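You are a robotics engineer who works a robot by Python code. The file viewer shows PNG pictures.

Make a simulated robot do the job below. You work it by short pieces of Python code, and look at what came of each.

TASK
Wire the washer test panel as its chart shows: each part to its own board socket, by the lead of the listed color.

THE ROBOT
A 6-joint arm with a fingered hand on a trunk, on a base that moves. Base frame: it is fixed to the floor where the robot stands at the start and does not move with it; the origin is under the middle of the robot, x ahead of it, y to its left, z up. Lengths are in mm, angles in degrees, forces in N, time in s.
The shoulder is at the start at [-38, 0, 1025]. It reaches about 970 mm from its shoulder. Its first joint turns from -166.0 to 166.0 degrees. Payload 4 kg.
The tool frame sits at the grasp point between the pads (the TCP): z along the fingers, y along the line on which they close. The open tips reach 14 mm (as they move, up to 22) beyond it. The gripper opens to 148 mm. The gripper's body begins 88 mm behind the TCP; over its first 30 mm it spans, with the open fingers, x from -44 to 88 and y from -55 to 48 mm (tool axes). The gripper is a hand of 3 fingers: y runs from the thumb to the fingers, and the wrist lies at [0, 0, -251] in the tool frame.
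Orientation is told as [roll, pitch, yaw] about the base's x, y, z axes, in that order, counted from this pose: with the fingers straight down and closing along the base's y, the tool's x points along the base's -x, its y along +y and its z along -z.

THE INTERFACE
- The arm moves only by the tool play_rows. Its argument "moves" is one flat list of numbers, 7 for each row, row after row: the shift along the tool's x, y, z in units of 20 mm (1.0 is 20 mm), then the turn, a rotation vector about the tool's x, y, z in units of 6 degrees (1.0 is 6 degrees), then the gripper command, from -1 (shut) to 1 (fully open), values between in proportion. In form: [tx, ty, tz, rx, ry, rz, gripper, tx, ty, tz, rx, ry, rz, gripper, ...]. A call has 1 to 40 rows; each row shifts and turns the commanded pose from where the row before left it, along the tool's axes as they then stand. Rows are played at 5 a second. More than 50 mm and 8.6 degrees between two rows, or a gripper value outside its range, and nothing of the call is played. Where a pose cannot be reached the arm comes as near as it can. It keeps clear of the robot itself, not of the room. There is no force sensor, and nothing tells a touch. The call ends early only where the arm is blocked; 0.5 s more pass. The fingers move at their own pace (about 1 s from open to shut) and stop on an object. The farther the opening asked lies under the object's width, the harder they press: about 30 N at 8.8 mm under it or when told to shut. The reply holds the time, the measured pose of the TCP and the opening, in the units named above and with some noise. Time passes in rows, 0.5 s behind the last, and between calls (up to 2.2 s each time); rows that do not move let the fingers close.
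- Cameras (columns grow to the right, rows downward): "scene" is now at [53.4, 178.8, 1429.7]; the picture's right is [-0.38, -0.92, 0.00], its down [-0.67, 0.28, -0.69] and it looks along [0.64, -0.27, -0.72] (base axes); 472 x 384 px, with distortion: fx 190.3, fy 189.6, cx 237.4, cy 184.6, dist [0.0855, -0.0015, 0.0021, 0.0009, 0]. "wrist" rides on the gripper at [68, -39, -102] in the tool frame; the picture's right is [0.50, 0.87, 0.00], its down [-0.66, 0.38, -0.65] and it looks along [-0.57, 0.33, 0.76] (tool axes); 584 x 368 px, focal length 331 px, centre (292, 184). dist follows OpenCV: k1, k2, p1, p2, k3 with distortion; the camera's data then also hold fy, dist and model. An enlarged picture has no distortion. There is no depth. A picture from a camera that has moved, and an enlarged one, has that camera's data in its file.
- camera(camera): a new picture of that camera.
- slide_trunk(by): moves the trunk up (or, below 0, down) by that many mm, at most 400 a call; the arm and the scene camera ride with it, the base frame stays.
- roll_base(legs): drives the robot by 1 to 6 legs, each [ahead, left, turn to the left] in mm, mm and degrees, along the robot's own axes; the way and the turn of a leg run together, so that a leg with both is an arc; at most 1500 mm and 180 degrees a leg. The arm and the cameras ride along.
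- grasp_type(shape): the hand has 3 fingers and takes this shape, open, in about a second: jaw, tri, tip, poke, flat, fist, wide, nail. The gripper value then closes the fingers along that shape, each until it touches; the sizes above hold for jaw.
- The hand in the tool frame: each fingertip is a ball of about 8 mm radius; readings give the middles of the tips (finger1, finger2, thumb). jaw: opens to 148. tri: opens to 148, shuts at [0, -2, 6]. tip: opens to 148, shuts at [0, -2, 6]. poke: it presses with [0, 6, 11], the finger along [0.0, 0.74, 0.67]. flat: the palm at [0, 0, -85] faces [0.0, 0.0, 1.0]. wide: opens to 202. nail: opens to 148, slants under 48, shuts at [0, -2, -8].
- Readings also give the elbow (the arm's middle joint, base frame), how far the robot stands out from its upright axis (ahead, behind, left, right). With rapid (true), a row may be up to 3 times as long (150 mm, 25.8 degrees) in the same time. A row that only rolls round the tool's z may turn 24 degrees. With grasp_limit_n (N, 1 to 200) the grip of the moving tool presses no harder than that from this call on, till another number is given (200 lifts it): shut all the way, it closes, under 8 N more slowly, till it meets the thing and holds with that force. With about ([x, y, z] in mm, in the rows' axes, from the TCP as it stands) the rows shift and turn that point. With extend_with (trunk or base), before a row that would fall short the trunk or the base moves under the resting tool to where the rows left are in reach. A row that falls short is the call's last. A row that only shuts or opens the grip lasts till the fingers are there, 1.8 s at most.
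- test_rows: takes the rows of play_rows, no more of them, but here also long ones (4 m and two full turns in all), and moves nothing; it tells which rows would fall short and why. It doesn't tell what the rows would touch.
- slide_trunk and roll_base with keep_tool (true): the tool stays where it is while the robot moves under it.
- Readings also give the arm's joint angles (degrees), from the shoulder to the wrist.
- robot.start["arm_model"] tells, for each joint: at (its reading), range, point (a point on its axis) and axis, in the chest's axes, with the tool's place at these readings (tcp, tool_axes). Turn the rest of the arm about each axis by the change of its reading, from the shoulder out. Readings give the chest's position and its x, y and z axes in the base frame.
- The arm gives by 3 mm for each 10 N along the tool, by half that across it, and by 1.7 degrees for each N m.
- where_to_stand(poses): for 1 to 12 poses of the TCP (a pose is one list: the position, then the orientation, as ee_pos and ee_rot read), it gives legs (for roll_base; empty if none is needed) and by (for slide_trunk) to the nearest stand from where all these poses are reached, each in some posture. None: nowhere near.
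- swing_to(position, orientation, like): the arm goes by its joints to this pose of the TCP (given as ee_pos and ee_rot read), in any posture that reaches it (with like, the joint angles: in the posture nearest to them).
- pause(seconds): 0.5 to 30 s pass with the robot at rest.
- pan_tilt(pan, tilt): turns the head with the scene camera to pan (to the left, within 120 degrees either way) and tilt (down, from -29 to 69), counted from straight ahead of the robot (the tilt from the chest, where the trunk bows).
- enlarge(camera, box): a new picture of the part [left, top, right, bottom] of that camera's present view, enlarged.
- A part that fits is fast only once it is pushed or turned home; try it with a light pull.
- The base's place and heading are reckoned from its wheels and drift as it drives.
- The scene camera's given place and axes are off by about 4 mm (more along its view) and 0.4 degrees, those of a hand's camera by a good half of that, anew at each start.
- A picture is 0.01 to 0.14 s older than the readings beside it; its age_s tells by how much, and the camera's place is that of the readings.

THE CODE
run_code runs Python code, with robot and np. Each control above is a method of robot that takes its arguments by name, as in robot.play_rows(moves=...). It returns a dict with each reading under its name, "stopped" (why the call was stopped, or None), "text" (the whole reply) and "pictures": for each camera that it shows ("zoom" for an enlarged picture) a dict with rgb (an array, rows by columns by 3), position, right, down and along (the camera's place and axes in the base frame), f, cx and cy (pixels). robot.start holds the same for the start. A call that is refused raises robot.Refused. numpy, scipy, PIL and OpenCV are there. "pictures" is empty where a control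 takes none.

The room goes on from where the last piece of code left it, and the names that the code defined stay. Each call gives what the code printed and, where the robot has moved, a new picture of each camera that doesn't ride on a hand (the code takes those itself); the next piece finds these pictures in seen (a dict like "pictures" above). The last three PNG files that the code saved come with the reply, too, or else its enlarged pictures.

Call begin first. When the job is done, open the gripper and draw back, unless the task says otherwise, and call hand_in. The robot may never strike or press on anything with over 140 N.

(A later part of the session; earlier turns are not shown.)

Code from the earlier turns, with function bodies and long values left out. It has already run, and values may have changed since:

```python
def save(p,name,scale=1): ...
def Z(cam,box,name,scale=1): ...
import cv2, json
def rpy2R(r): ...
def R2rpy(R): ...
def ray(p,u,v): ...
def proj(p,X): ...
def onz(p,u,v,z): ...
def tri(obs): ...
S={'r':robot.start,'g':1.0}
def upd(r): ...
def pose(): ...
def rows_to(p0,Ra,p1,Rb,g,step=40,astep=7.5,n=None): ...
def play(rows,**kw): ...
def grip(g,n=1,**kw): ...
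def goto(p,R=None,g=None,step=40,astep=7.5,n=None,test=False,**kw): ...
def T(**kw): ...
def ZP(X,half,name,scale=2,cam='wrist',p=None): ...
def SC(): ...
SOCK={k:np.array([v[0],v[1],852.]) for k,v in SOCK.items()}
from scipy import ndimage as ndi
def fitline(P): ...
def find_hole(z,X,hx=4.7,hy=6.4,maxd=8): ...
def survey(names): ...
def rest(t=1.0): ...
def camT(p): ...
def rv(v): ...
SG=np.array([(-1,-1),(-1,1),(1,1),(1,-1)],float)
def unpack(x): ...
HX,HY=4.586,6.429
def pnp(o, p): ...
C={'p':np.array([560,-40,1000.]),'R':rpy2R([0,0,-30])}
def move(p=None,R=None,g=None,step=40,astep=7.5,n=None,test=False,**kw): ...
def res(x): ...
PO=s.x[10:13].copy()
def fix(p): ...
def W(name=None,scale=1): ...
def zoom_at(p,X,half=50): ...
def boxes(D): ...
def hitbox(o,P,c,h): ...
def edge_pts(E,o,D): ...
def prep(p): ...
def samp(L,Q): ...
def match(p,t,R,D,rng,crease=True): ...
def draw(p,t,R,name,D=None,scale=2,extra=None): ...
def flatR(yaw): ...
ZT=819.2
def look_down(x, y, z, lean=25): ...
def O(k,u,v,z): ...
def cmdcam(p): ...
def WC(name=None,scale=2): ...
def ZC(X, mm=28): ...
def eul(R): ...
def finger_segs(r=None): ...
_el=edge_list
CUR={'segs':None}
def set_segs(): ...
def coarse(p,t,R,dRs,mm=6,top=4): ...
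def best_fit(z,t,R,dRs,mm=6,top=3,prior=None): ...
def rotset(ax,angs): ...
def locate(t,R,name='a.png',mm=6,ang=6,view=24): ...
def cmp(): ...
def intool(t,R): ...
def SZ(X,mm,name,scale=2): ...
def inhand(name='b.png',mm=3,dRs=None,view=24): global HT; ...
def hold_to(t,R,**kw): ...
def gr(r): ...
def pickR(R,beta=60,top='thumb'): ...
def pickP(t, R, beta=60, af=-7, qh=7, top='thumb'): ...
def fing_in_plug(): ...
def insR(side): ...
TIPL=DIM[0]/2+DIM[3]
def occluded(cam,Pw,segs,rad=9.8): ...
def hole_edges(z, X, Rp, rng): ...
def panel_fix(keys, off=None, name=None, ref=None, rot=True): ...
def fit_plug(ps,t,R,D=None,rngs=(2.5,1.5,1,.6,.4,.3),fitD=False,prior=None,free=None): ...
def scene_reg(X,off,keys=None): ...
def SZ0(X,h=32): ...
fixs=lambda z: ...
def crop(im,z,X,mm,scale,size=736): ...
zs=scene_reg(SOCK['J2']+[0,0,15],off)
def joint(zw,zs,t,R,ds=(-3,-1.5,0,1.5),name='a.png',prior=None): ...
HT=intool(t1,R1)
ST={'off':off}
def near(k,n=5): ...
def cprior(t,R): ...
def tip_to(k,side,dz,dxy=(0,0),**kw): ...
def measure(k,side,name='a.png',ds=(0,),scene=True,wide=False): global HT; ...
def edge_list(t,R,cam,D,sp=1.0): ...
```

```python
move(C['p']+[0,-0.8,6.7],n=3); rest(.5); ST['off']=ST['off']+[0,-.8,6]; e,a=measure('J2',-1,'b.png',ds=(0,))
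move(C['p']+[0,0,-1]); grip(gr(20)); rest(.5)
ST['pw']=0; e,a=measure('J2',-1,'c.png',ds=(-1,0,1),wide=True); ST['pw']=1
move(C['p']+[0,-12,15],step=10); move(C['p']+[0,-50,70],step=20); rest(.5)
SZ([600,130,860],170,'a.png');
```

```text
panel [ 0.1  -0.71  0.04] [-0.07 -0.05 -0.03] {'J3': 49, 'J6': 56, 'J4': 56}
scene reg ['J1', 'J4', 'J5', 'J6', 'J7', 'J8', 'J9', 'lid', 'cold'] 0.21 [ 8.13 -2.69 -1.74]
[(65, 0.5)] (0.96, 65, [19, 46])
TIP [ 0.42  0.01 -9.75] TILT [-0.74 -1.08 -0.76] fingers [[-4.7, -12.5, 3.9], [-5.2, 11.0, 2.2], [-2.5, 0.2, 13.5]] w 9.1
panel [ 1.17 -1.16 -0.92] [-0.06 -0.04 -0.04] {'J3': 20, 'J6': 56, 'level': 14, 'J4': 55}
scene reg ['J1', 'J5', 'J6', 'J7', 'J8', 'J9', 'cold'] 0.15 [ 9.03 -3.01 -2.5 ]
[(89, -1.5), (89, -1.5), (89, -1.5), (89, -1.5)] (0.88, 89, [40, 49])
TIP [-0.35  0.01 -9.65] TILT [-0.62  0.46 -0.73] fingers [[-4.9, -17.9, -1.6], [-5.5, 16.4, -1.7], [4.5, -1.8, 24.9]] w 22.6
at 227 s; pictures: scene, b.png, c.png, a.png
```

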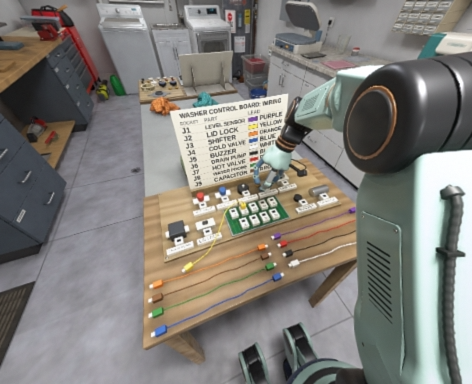

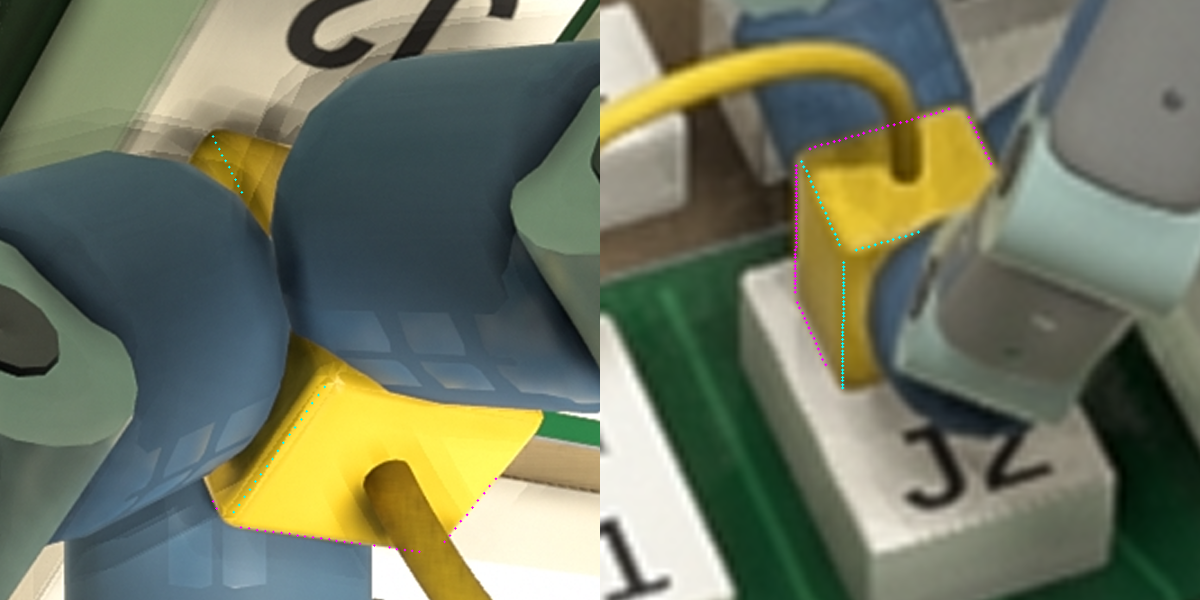

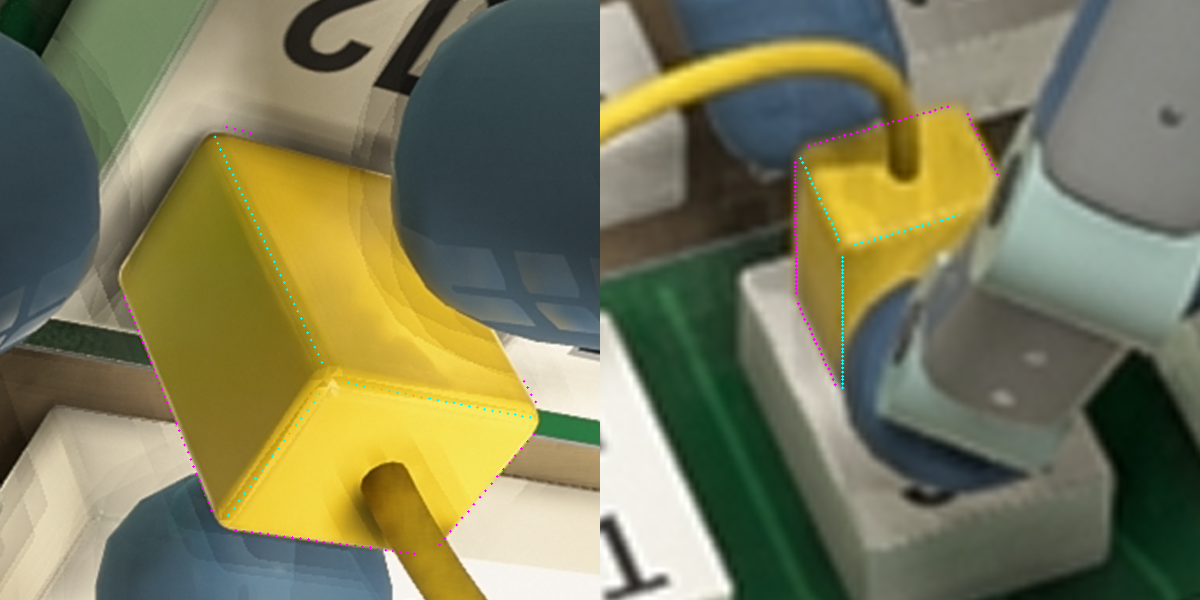

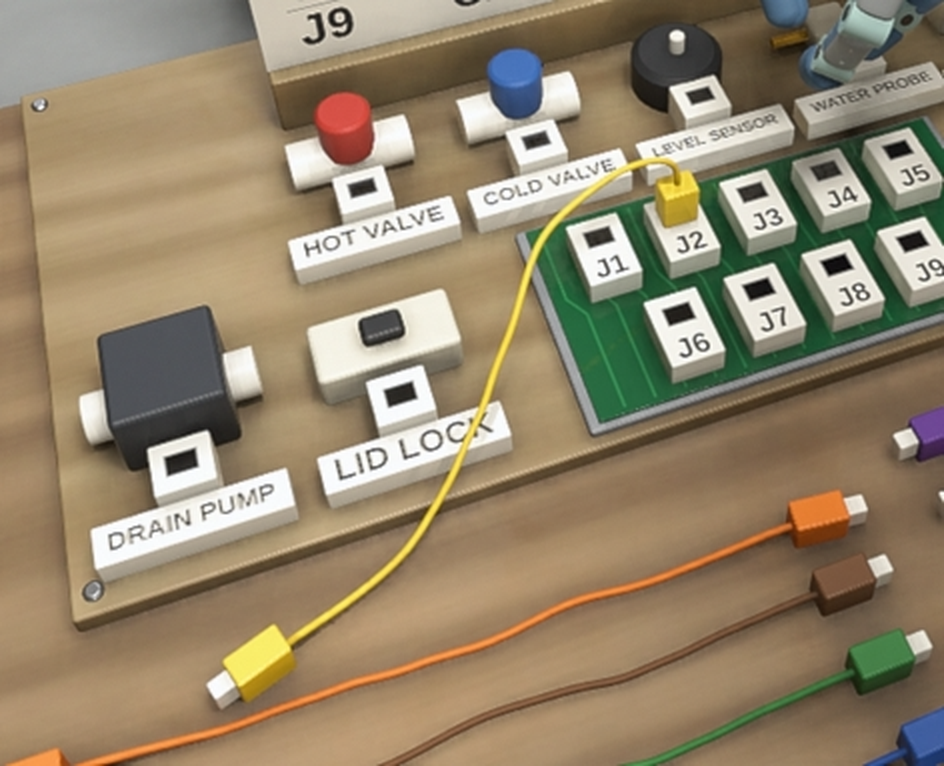

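```python
DONE={'J2':'yellow'}
def SV(X,mm,name='a.png'):
    global sv
    sv=SZ(X,mm,name); z=scene_reg(SOCK['J7'],np.zeros(3)) if False else None
    return sv
SOFF=np.array([7.9,-2.0,-1.6])
def guess(p,rear,tip,scale=2,z=None):
    q=dict(p)
    if p['rgb'].shape[1]==472: q['position']=np.array(p['position'])+SOFF
    z=ZT+9 if z is None else z
    a=onz(q,rear[0]/scale,rear[1]/scale,z); b=onz(q,tip[0]/scale,tip[1]/scale,z)
    yaw=np.degrees(np.arctan2(*(b-a)[[1,0]])); t=a+(b-a)*12/33; print(t,round(yaw,1),round(np.linalg.norm(b-a),1)); return t,flatR(yaw)
SV([600,130,860],170,None or 'a.png')
t,R=guess(sv,(288,645),(213,696))
def yawof(R): return np.degrees(np.arctan2(R[1,0],R[0,0]))
def vertR(R,side):
    # upright hand; the lone finger on the plug's +w side (side=1) or -w side; yaw picked within the wrist's range
    u=R[:,1]*side; ang=np.degrees(np.arctan2(u[1],u[0]))+90
    c=[ang+120*k for k in range(-4,4)]; return c
print(vertR(R,1),vertR(R,-1))
```

```text
[534.07 237.47 828.2 ] 107.3 33.2
[np.float64(-552.6522714073731), np.float64(-432.65227140737306), np.float64(-312.65227140737306), np.float64(-192.6522714073731), np.float64(-72.65227140737309), np.float64(47.34772859262691), np.float64(167.3477285926269), np.float64(287.34772859262694)] [np.float64(-372.65227140737306), np.float64(-252.65227140737306), np.float64(-132.65227140737306), np.float64(-12.652271407373078), np.float64(107.34772859262692), np.float64(227.34772859262694), np.float64(347.34772859262694), np.float64(467.34772859262694)]
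at 227 s; pictures: a.png
```

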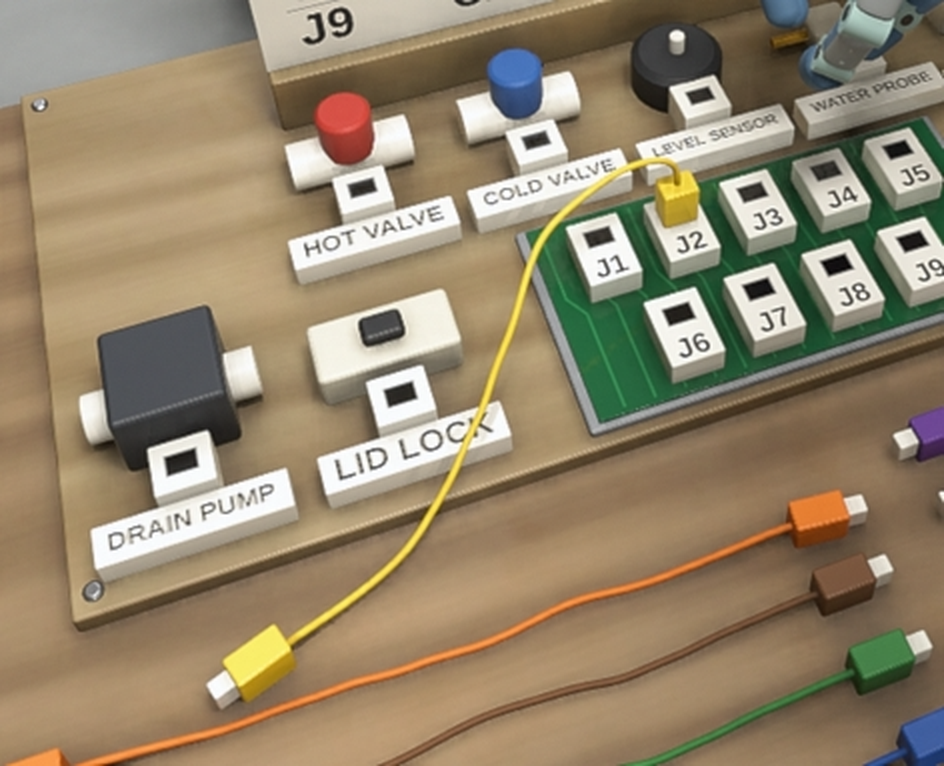

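```python
def up(z=960):
    if C['p'][2]<z: move([C['p'][0],C['p'][1],z],step=25)
def vgrab(t,R,pref=-50,ro=22,name='b.png',lone=None,zc=9):
    global HT
    y=yawof(R); opts=[]
    for s in ((1,-1) if lone is None else (lone,)):
        for k in range(-5,6): opts.append((abs(y+90*s+90+120*k-pref),y+90*s+90+120*k,s))
    _,th,s=min(opts); Rt=rpy2R([0,0,th])
    move([t[0],t[1],max(C['p'][2],900)],Rt,g=gr(ro+4)); move([t[0],t[1],t[2]+45],step=25); rest(.5)
    t,R=locate(t,R,name,mm=8,ang=9)
    th+=(yawof(R)-y+180)%360-180; Rt=rpy2R([0,0,th]); w=np.cross([0,0,1],R[:,0]); P=t-3*s*w+[0,0,zc]
    move([P[0],P[1],C['p'][2]-10],Rt,g=gr(ro)); move(P,step=10); rest(.5)
    t,R=locate(t,R,name,mm=3,ang=3); HT=intool(t,R)
    grip(-1,grasp_limit_n=6); rest(.5)
    t,R=inhand(name,dRs=rotset([0,0,1],[-15,-10,-5,0,5,10,15]),mm=4); print(eul(R)); return t,R
def vput(xy,yaw,name='b.png',lift=22,roll=0):
    t=C['p']+C['R']@HT[0]; R=C['R']@HT[1]; z=t[2]; Rn=rv([0,0,np.radians((yaw-yawof(R)+180)%360-180)])@R
    move(C['p']+[0,0,lift],step=10); hold_to([xy[0],xy[1],z+lift],Rn,step=20); hold_to([xy[0],xy[1],z],Rn,step=8); rest(.5)
    grip(gr(23),grasp_limit_n=200); move(C['p']+[0,0,45],step=15); rest(.5)
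    return locate(np.array([xy[0],xy[1],z]),Rn,name,mm=8,ang=15)
up(980); t,R=vgrab(t,R,name='c.png')
t,R=vput([533,195],84)
up(); SV([600,130,860],170);
```

```text
plug [534.29 235.52 826.95] [ -0.11   0.02 109.1 ] (1.0, 102, [102])
plug [533.36 235.64 827.37] [  0.05  -0.06 109.38] (1.0, 89, [89])
in hand [ 1.73 -4.11  8.32] a [ 0.97 -0.22 -0.02] h [-0.03 -0.04 -1.  ] (0.96, 73, [73]) [[8.5, 7.2, 5.1], [-12.4, 9.0, 6.6], [0.5, -17.4, 5.9]]
[ -2.74  -1.01 121.96]
plug [528.77 200.82 826.87] [ 0.06  0.36 80.97] (1.0, 98, [98])
at 244 s; pictures: scene, c.png, b.png, a.png
```

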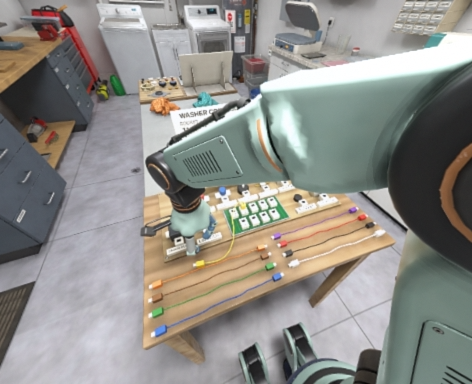

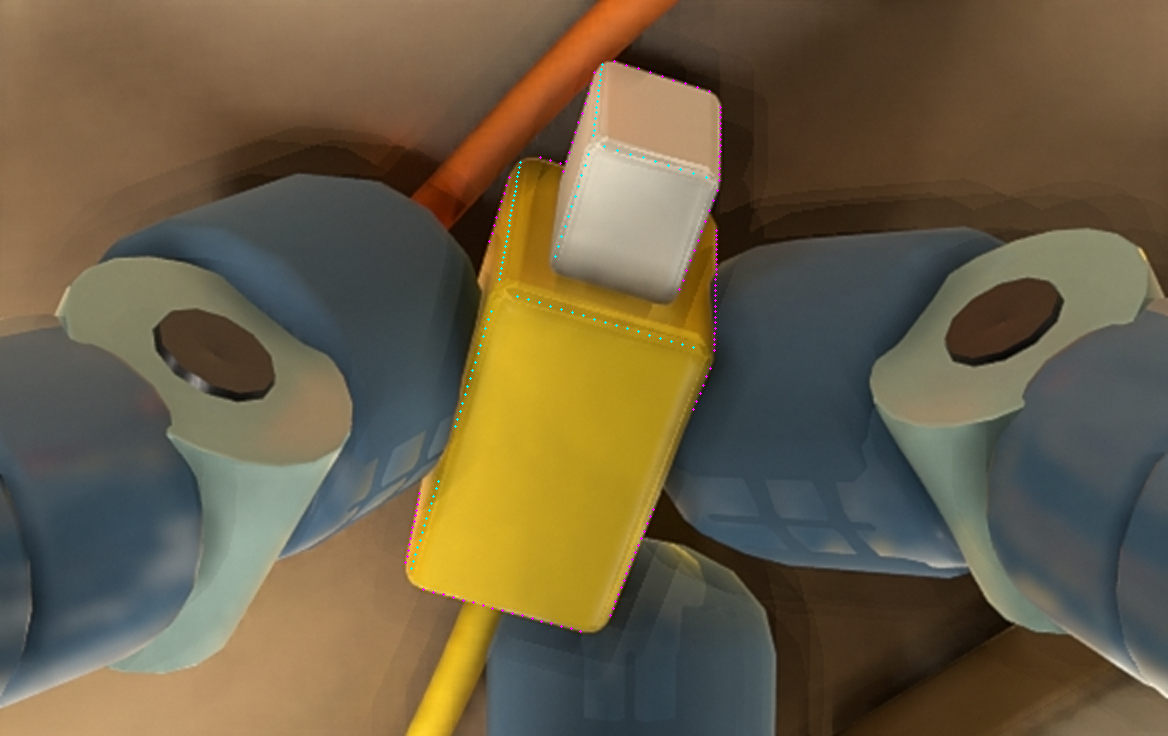

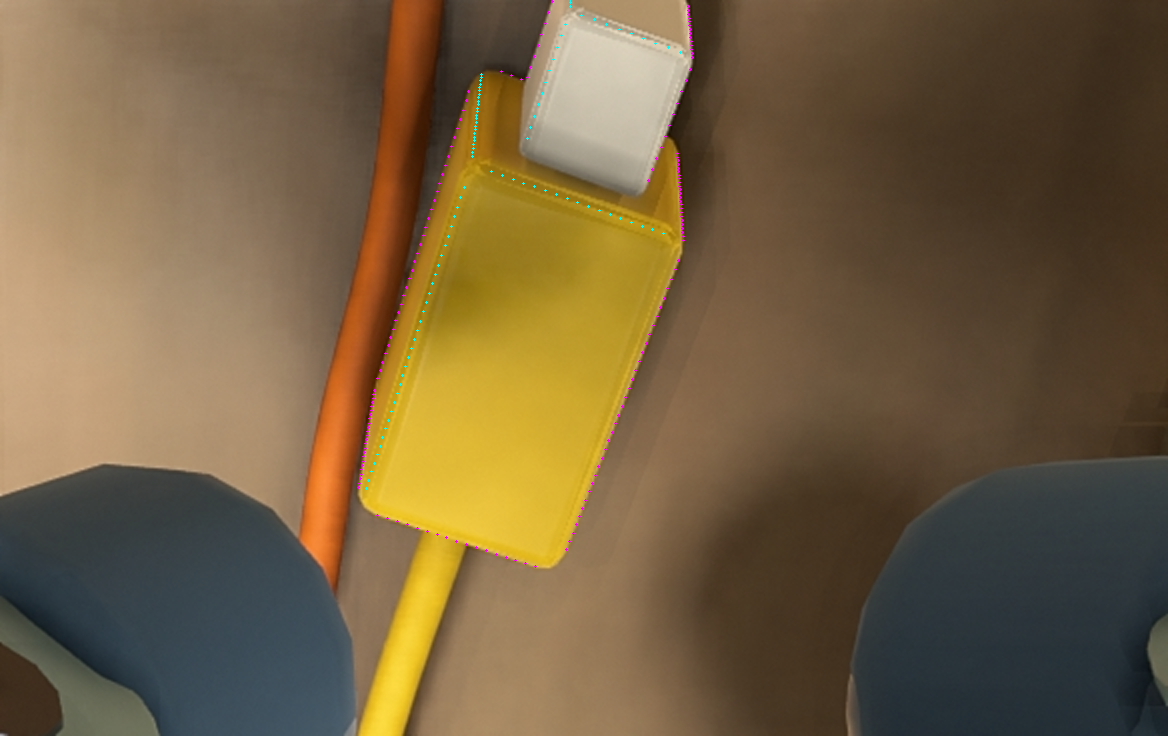

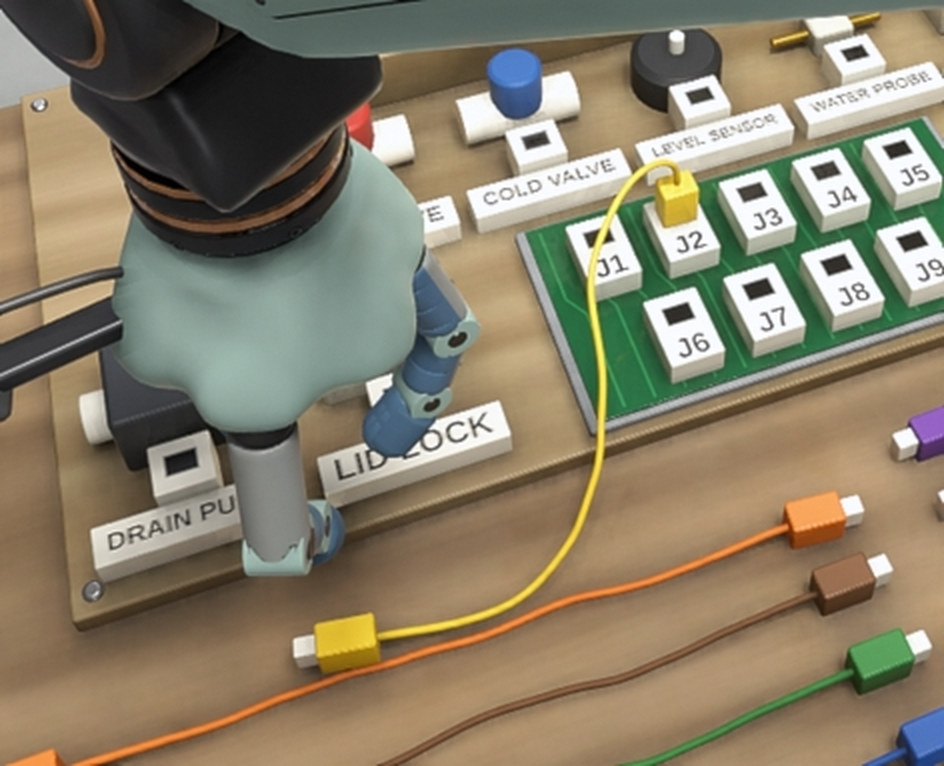

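```python
def mv(p,R,**kw):
    tx=move(p,R,test=True)
    if not tx.startswith('every'): raise RuntimeError(tx)
    return move(p,R,**kw)
def thover(t,R,top,beta=60,af=-7,h=70,ro=20):
    ST['top']={'thumb':2,'f1':0}[top]; ST['pick']=dict(beta=beta,af=af,top=top)
    P,Rt=pickP(t,R,beta,af,6.5,top)
    mv(P+[0,0,max(h,min(C['p'][2],980)-P[2])],Rt,g=gr(ro+3)); mv(P+[0,0,24],Rt,step=15,g=gr(ro)); rest(.5)
    return locate(t,R,'a.png',mm=6,ang=6)
def tgrab(t,R,qh=6.5,g=-0.9):
    global HT
    k=ST['pick']; P,Rt=pickP(t,R,k['beta'],k['af'],qh,k['top'])
    move(P+[0,0,6],Rt,step=8); rest(.5); t,R=locate(t,R,'a.png',mm=4,ang=6)
    P,Rt=pickP(t,R,k['beta'],k['af'],qh,k['top']); move(P,Rt); rest(.5)
    t,R=locate(t,R,'a.png',mm=3,ang=3); HT=intool(t,R); f=np.array(fing_in_plug()); print('open',f.tolist())
    sd=[i for i in range(3) if i!=ST['top']]
    if abs(f[sd,1].mean())>2.2 or f[sd,2].max()>5: print('NOT CLOSING'); return None
    grip(g,grasp_limit_n=200); rest(.5); move(C['p']+[0,0,16],step=8); rest(.5)
    return held('b.png')
def held(name='b.png',mm=5):
    global HT
    set_segs(); t=C['p']+C['R']@HT[0]; R=C['R']@HT[1]; zw=ZC(t+R[:,0]*4,22)
    t,R,q=best_fit(zw,t,R,rotset(R[:,1],[-10,-5,0,5,10]),mm,top=3,prior=cprior)
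    t,R=joint(zw,None,t,R,(-2,0),None,prior=cprior); HT=intool(t,R); draw(zw,t,R,name)
    print('held',HT[0],'lean',np.degrees(np.arccos(HT[1][2,0])).round(1),fing_in_plug(),S['r']['gripper_width']); return t,R
t,R=thover(t,R,'f1'); WC('c.png');
```

```text
plug [531.69 202.5  827.04] [ 0.57  0.23 81.26] (0.98, 61, [61])
at 249 s; pictures: scene, a.png, c.png
```

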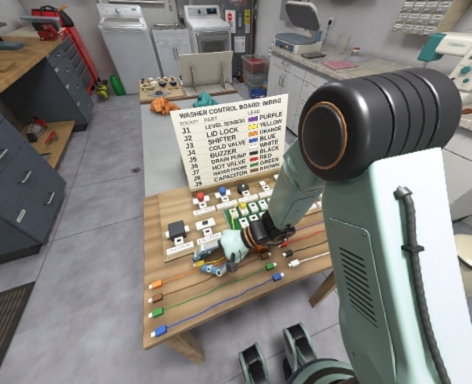

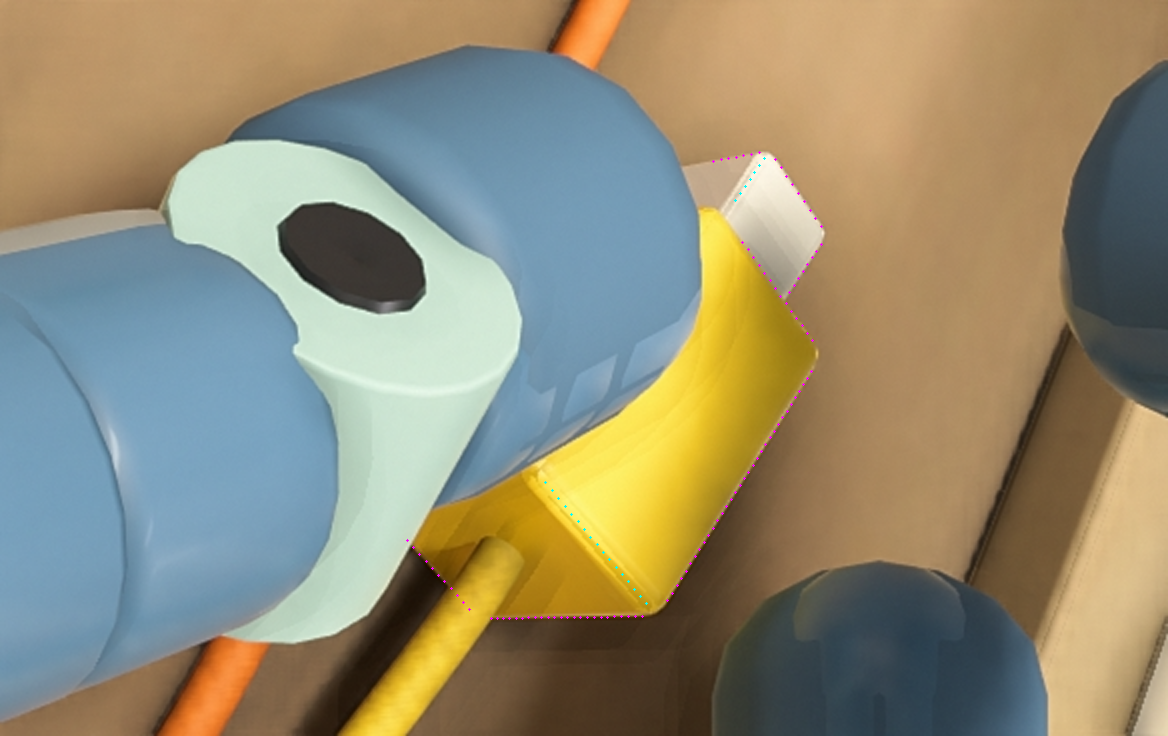

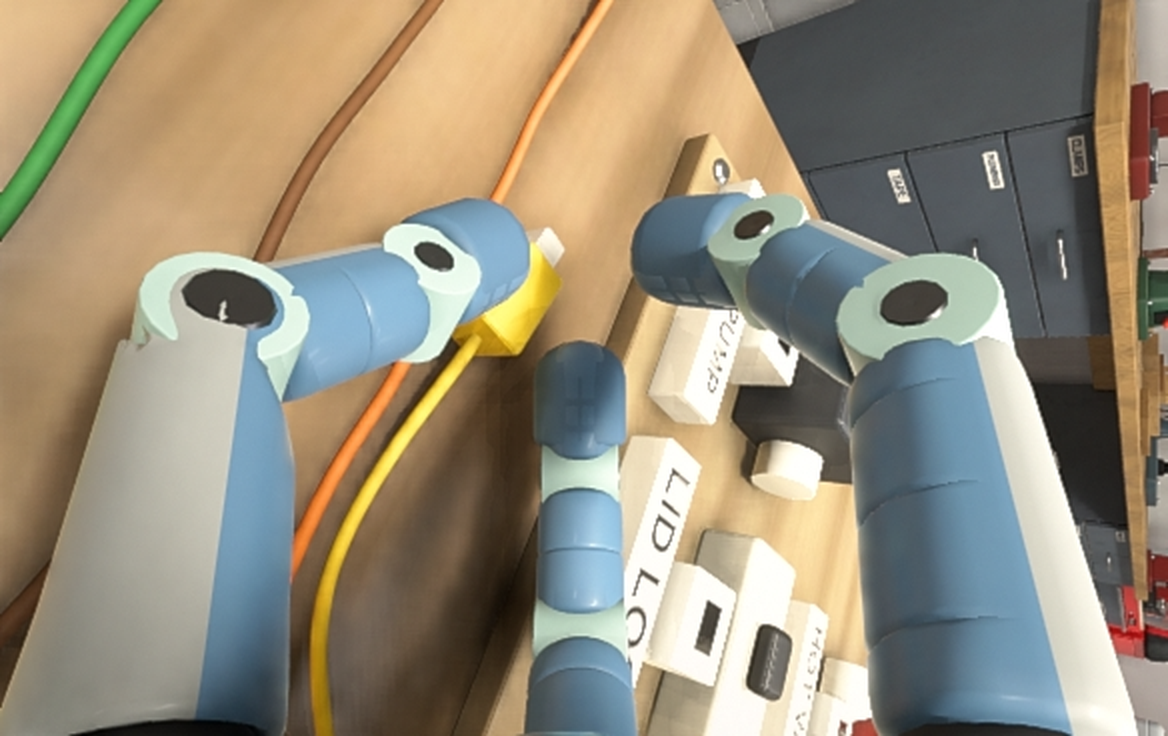

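```python
o=tgrab(t,R); WC('c.png');
```

```text
plug [530.47 201.34 826.58] [-0.09 -0.07 81.29] (0.98, 79, [79])
plug [530.66 201.56 824.64] [ 0.05  0.21 82.34] (0.97, 75, [75])
open [[6.3, -0.1, 25.2], [-7.4, -17.0, 1.1], [-9.1, 15.4, 1.1]]
[(35, 0.0), (35, -0.0)] (0.83, 35, [35])
held [-6.72 -1.26 13.68] lean 22.0 [[-6.6, 2.2, 15.2], [-7.3, -11.5, 5.9], [-7.3, 12.4, 4.9]] 12.1
at 255 s; pictures: scene, a.png, b.png, c.png
```

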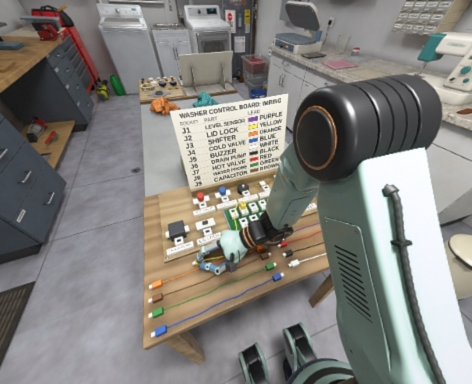

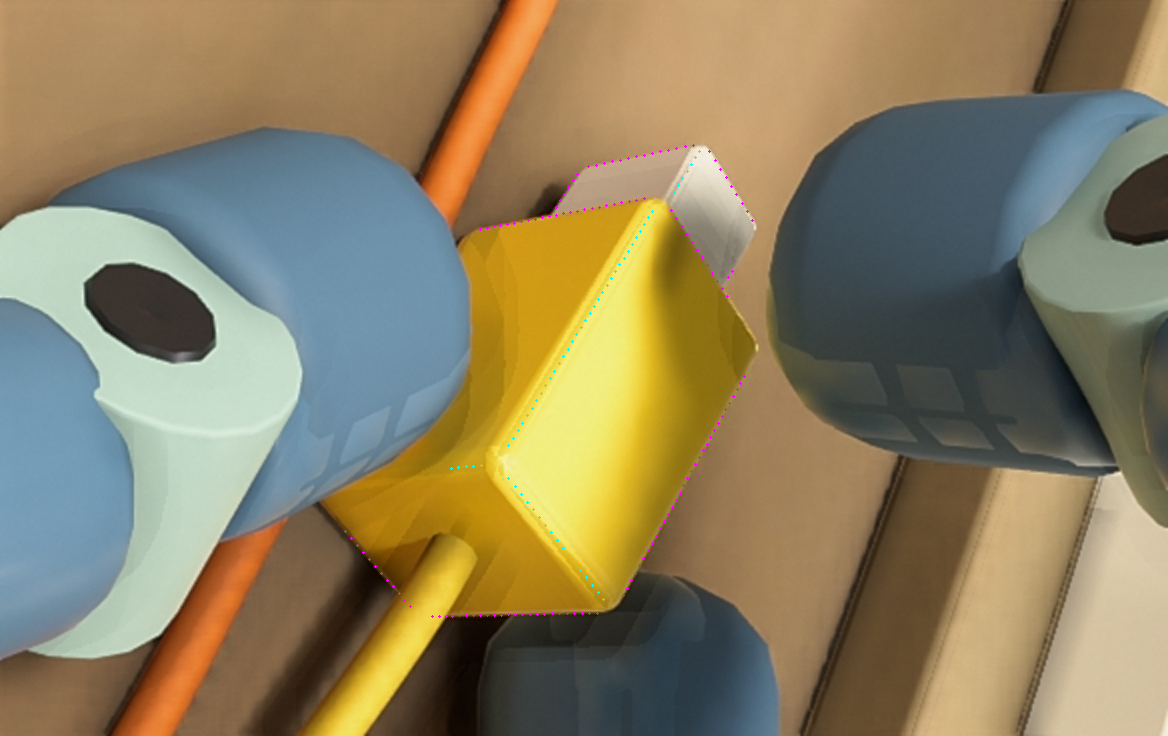

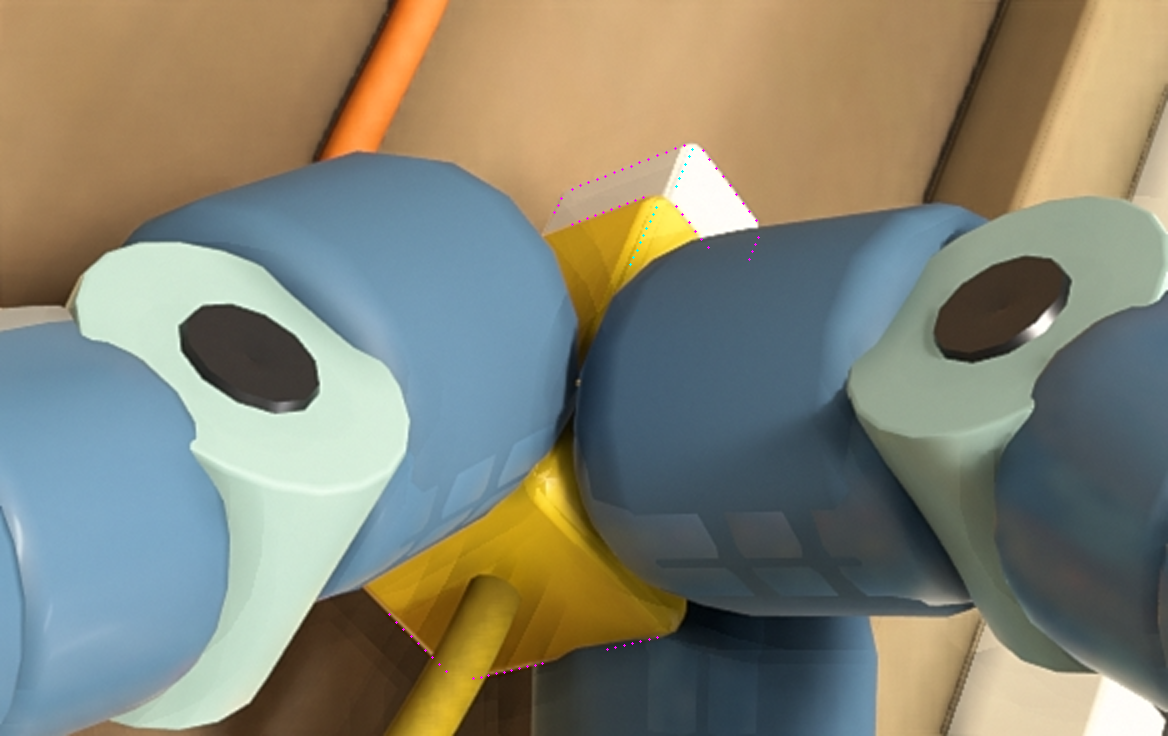

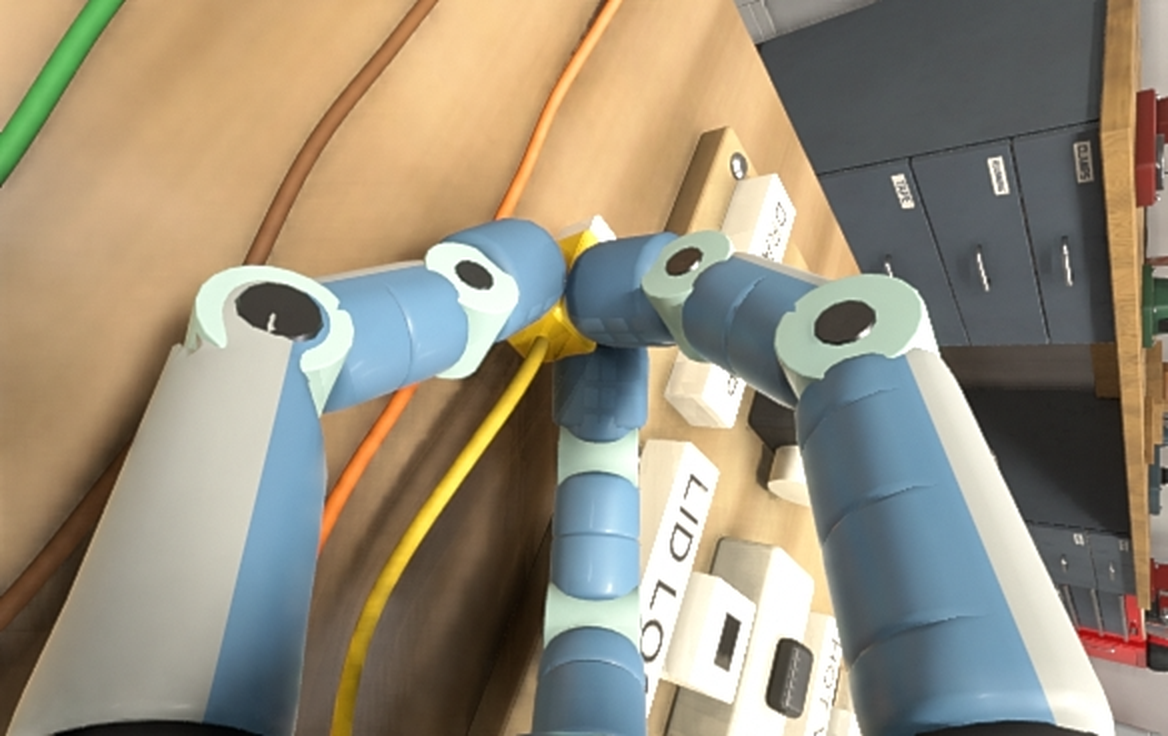

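```python
ST['off']=np.array([0.,-1,0])
hold_to([545,190,900],flatR(85),step=25)
print(hold_to(SOCK['lid']+[0,0,TIPL+35],insR(1),test=True)[:80])
hold_to(SOCK['lid']+[0,0,TIPL+35],insR(1)); tip_to('lid',1,9,step=15); rest(.5)
ST['dbg']=True
e,a=measure('lid',1,wide=True); WC('c.png');
```

```text
every row is in reach
fingertips at the last pose, as now bent (base frame): [[6
panel [-0.39 -1.42 -0.21] [-0.52  0.12  0.18] {'lid': 36, 'hot': 24, 'J1': 51}
[(36, -0.0), (36, -0.0), (36, -0.0), (36, -0.0)] (0.88, 36, [36])
TIP [0.16 0.11 8.29] TILT [1.63 0.92 0.82] fingers [[-7.1, 2.2, 16.4], [-8.3, -11.4, 6.9], [-7.9, 12.5, 6.2]] w 11.5
at 260 s; pictures: scene, h.png, a.png, c.png
```

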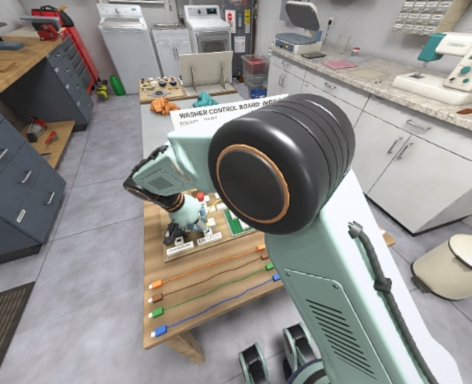

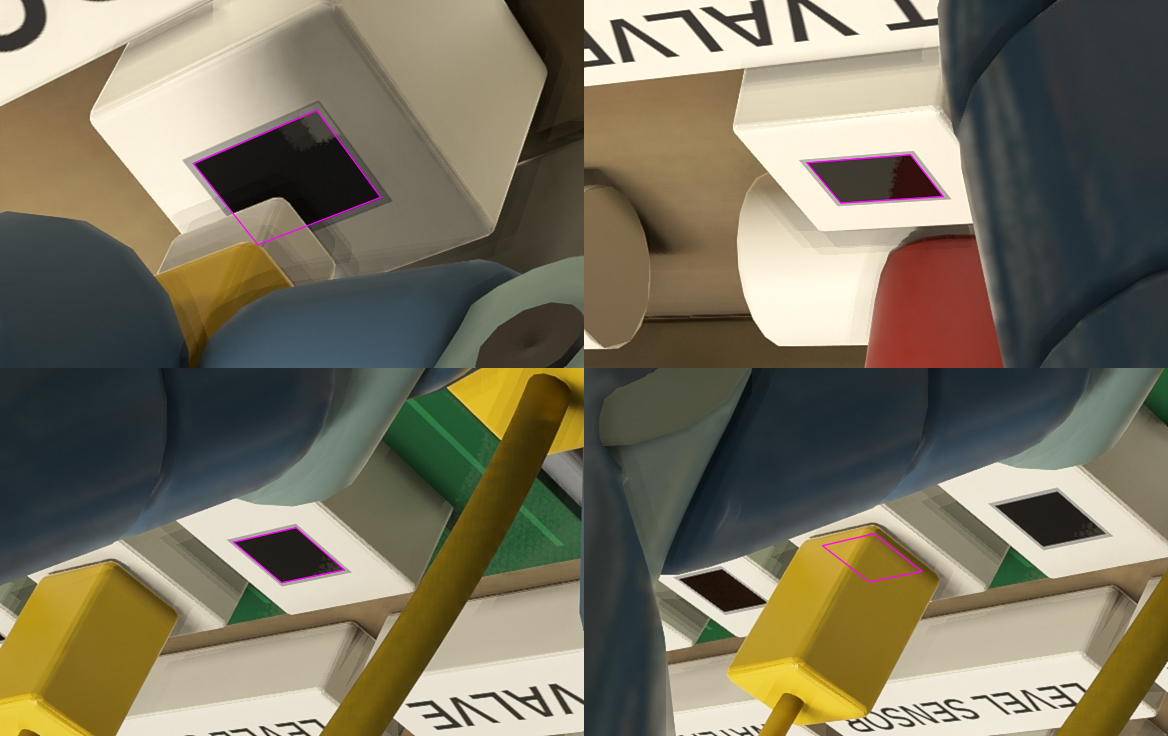

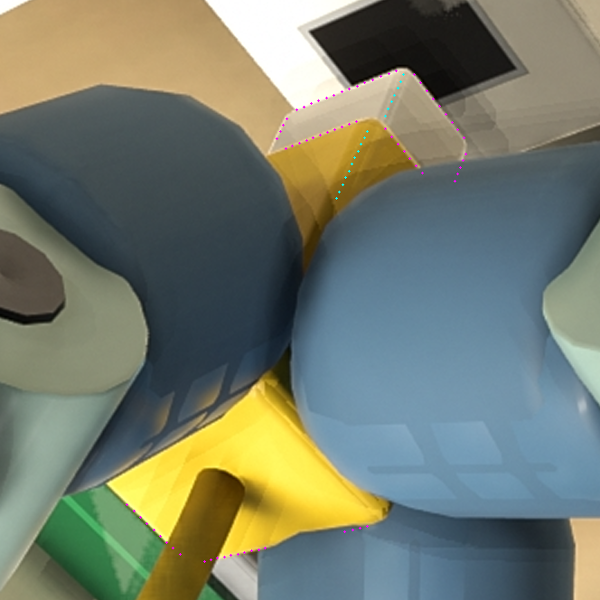

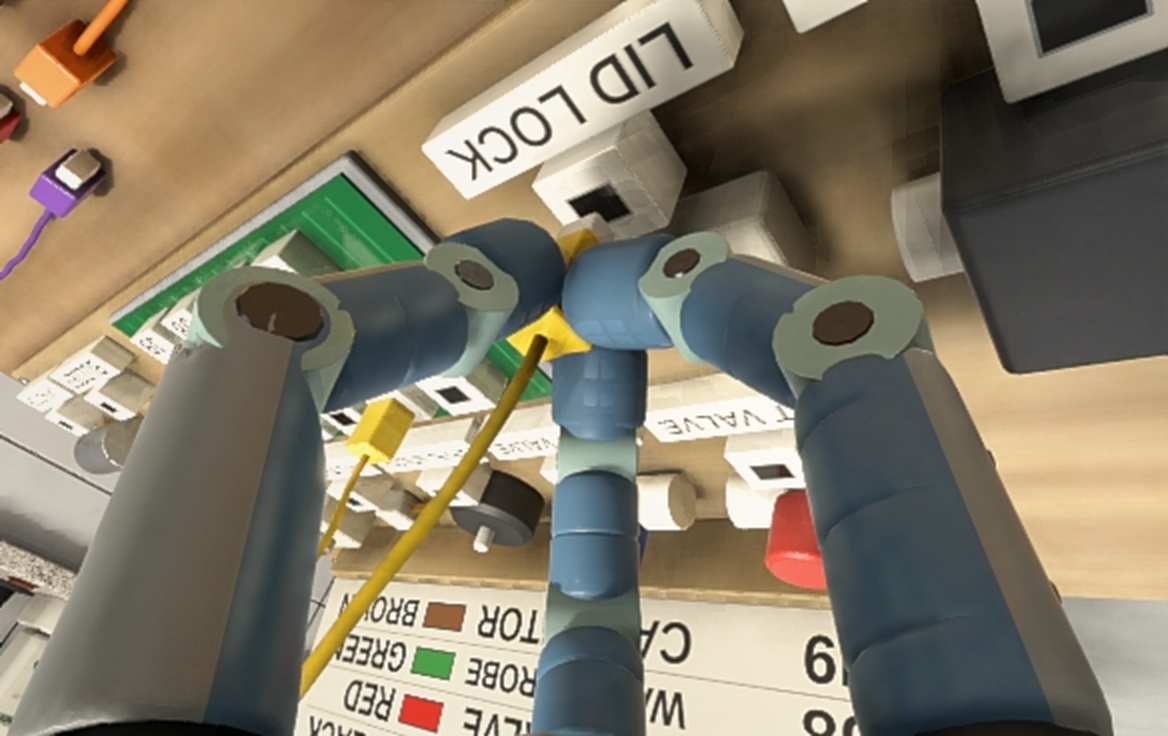

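```python
z=SZ0(SOCK['lid']+[0,0,15]); save(z,'a.png',2)
```

```text
at 260 s; pictures: a.png
```

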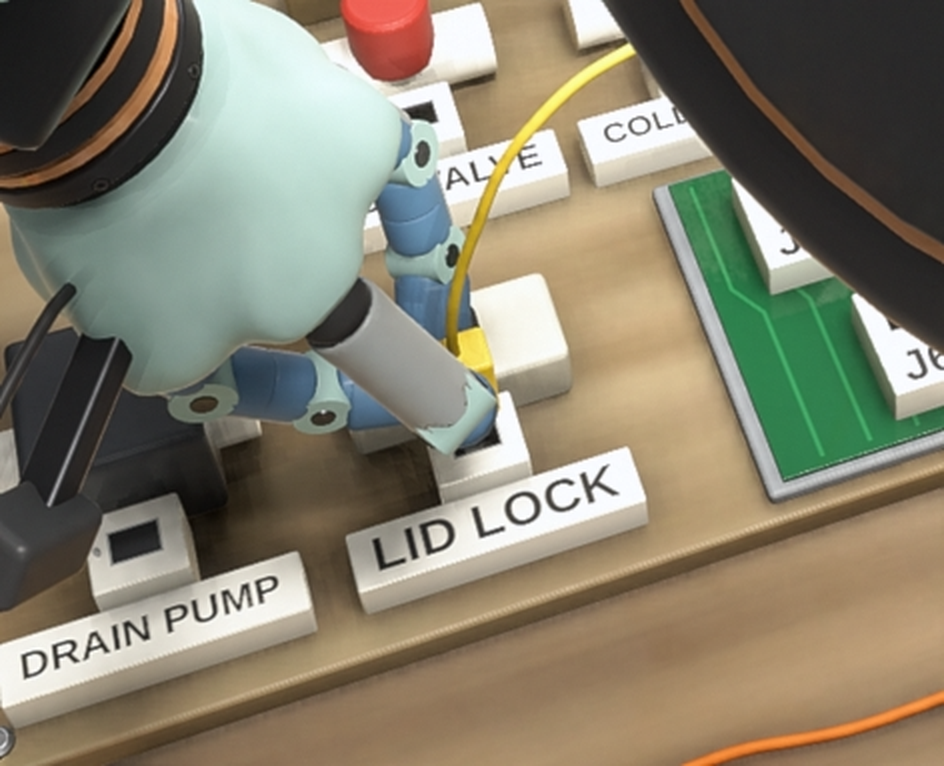

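```python
SREG={'position':zs['position']-np.array([-0.49,-2.13,-0.08]),'right':zs['right'],'down':zs['down'],'along':zs['along']}
def scene_fixed(X,off,h=32):
    z=dict(SZ0(X,h)); z.update(SREG); z['position']=SREG['position']+off; return z
_sr=scene_reg
def scene_reg(X,off,keys=None):
    z=scene_fixed(X,off); im=z['rgb'].astype(np.float32).mean(2); ds=[]
    lab,n=ndi.label(cv2.GaussianBlur(im,(0,0),.7)<115)
    for k in SOCK:
        uv=proj(z,SOCK[k]+off+np.c_[SG*[HX,HY],np.zeros(4)]); c=uv.mean(0)
        if not(20<c[0]<450 and 20<c[1]<362): continue
        l=lab[int(c[1]),int(c[0])]
        if l==0: continue
        yy,xx=np.nonzero(lab==l); d=np.array([xx.mean(),yy.mean()])+.5-c; A=cv2.contourArea(uv.astype(np.float32))
        if .88<len(xx)/A<1.25 and np.linalg.norm(d)<2: ds.append(d)
    if len(ds)>=2:
        d=np.median(ds,0); z['cx']+=d[0]; z['cy']+=d[1]
    print('scene check',np.round(ds,1).tolist())
    return z
ST['dbg']=False
e,a=measure('lid',1,ds=(-2,-1,0,1))
```

```text
panel [-0.38 -1.45 -0.25] [-0.52  0.1   0.19] {'lid': 36, 'hot': 24, 'J1': 50}
scene check [[0.3, -0.7]]
[(66, -1.6), (63, -1.6), (62, -1.6), (61, -1.6)] (0.68, 66, [33, 33])
TIP [-0.34  0.67  9.16] TILT [-0.    0.27 -0.12] fingers [[-6.7, 1.6, 15.0], [-7.5, -12.1, 5.7], [-7.4, 11.8, 4.7]] w 11.5
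at 260 s; pictures: a.png
```

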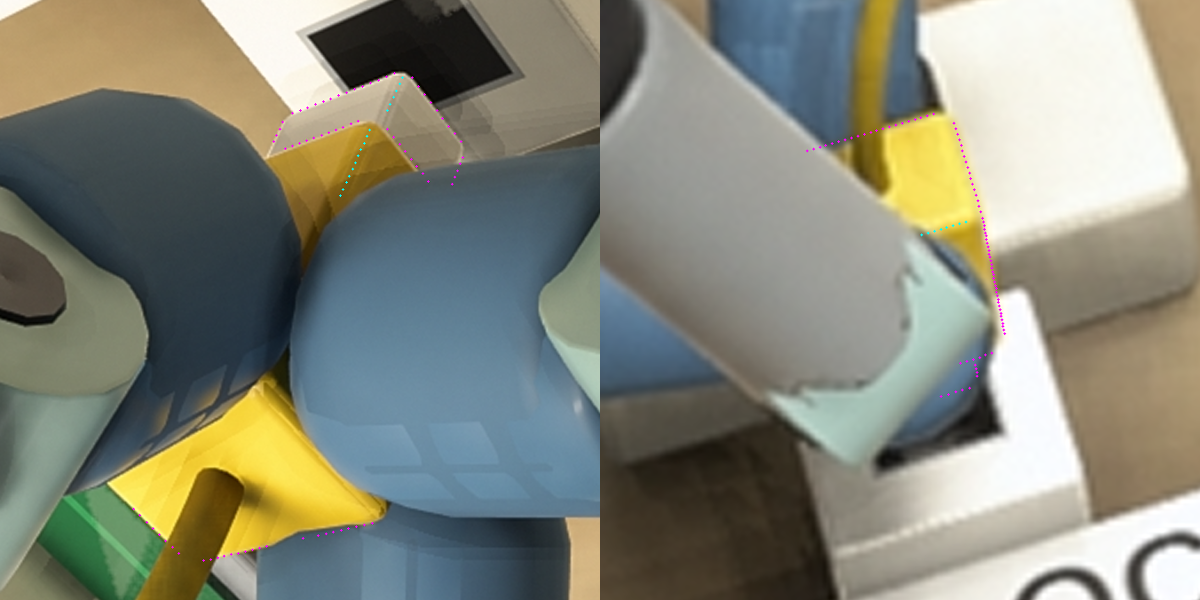

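```python
ST['pw']=2.5
def align(k,side,e,a,dzs=(4,2.5,1.8,1.5,1.5),tol=.45,scene=True):
    for i,dz in enumerate(dzs):
        if np.abs(a).max()>1.5: tip_to(k,side,dz,n=2)
        else: move(C['p']+[-e[0]*(1 if i==0 else .85),-e[1]*(1 if i==0 else .85),dz-e[2]])
        rest(.5); e,a=measure(k,side,scene=scene)
        if i>=1 and np.abs(e[:2]).max()<tol and np.abs(a).max()<2.5: break
    return e,a
def enter(k,side,e,scene=True):
    move(C['p']+[-.5*e[0],-.5*e[1],-e[2]-5.5],n=3); rest(.5); return measure(k,side,'b.png',ds=(-.7,0,.7),scene=scene)
e,a=align('lid',1,e,a)
if np.abs(e[:2]).max()<.6: e,a=enter('lid',1,e)
```

```text
panel [-0.67 -0.94 -0.32] [-0.53  0.1   0.19] {'lid': 33, 'hot': 28, 'J1': 56}
scene check []
[(69, -0.0)] (0.73, 69, [33, 36])
TIP [ 0.43 -0.55  4.11] TILT [-0.21  0.12 -0.14] fingers [[-6.7, 1.7, 14.9], [-7.4, -12.0, 5.7], [-7.4, 11.9, 4.6]] w 11.8
panel [-0.37 -1.78 -0.91] [-0.53  0.1   0.18] {'lid': 29, 'drain': 42, 'hot': 34, 'J1': 56}
scene check []
[(66, 0.0)] (0.7, 66, [33, 33])
TIP [-0.26  0.79  3.08] TILT [-0.11  0.23 -0.16] fingers [[-6.7, 1.7, 14.9], [-7.5, -12.0, 5.7], [-7.3, 11.9, 4.6]] w 11.8
panel [ 0.18 -1.83 -0.45] [-0.54  0.09  0.18] {'lid': 14, 'drain': 45, 'hot': 34, 'J1': 56}
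scene check []
[(67, -0.1)] (0.71, 67, [33, 34])
TIP [-0.61  0.19  1.4 ] TILT [-0.2   0.2  -0.53] fingers [[-6.7, 1.8, 14.9], [-7.4, -12.0, 5.7], [-7.3, 11.9, 4.5]] w 11.6
panel [ 0.67 -1.98 -0.3 ] [-0.53  0.1   0.18] {'lid': 14, 'drain': 45, 'hot': 36, 'J1': 56}
scene check []
[(64, 0.3)] (0.66, 64, [33, 31])
TIP [-0.84 -0.54  1.15] TILT [-1.24  0.6  -0.92] fingers [[-7.2, 1.5, 15.4], [-7.8, -12.0, 6.0], [-7.5, 11.9, 4.6]] w 11.2
panel [ 0.27 -2.39  0.4 ] [-0.41  0.2   0.26] {'lid': 14, 'drain': 43, 'hot': 36, 'J1': 56}
scene check []
[(64, -0.3)] (0.65, 64, [24, 40])
TIP [0.41 1.06 1.07] TILT [ 0.31  0.39 -0.4 ] fingers [[-6.0, 1.1, 14.6], [-7.3, -12.1, 5.9], [-7.1, 11.9, 4.7]] w 11.7
at 265 s; pictures: scene, a.png
```

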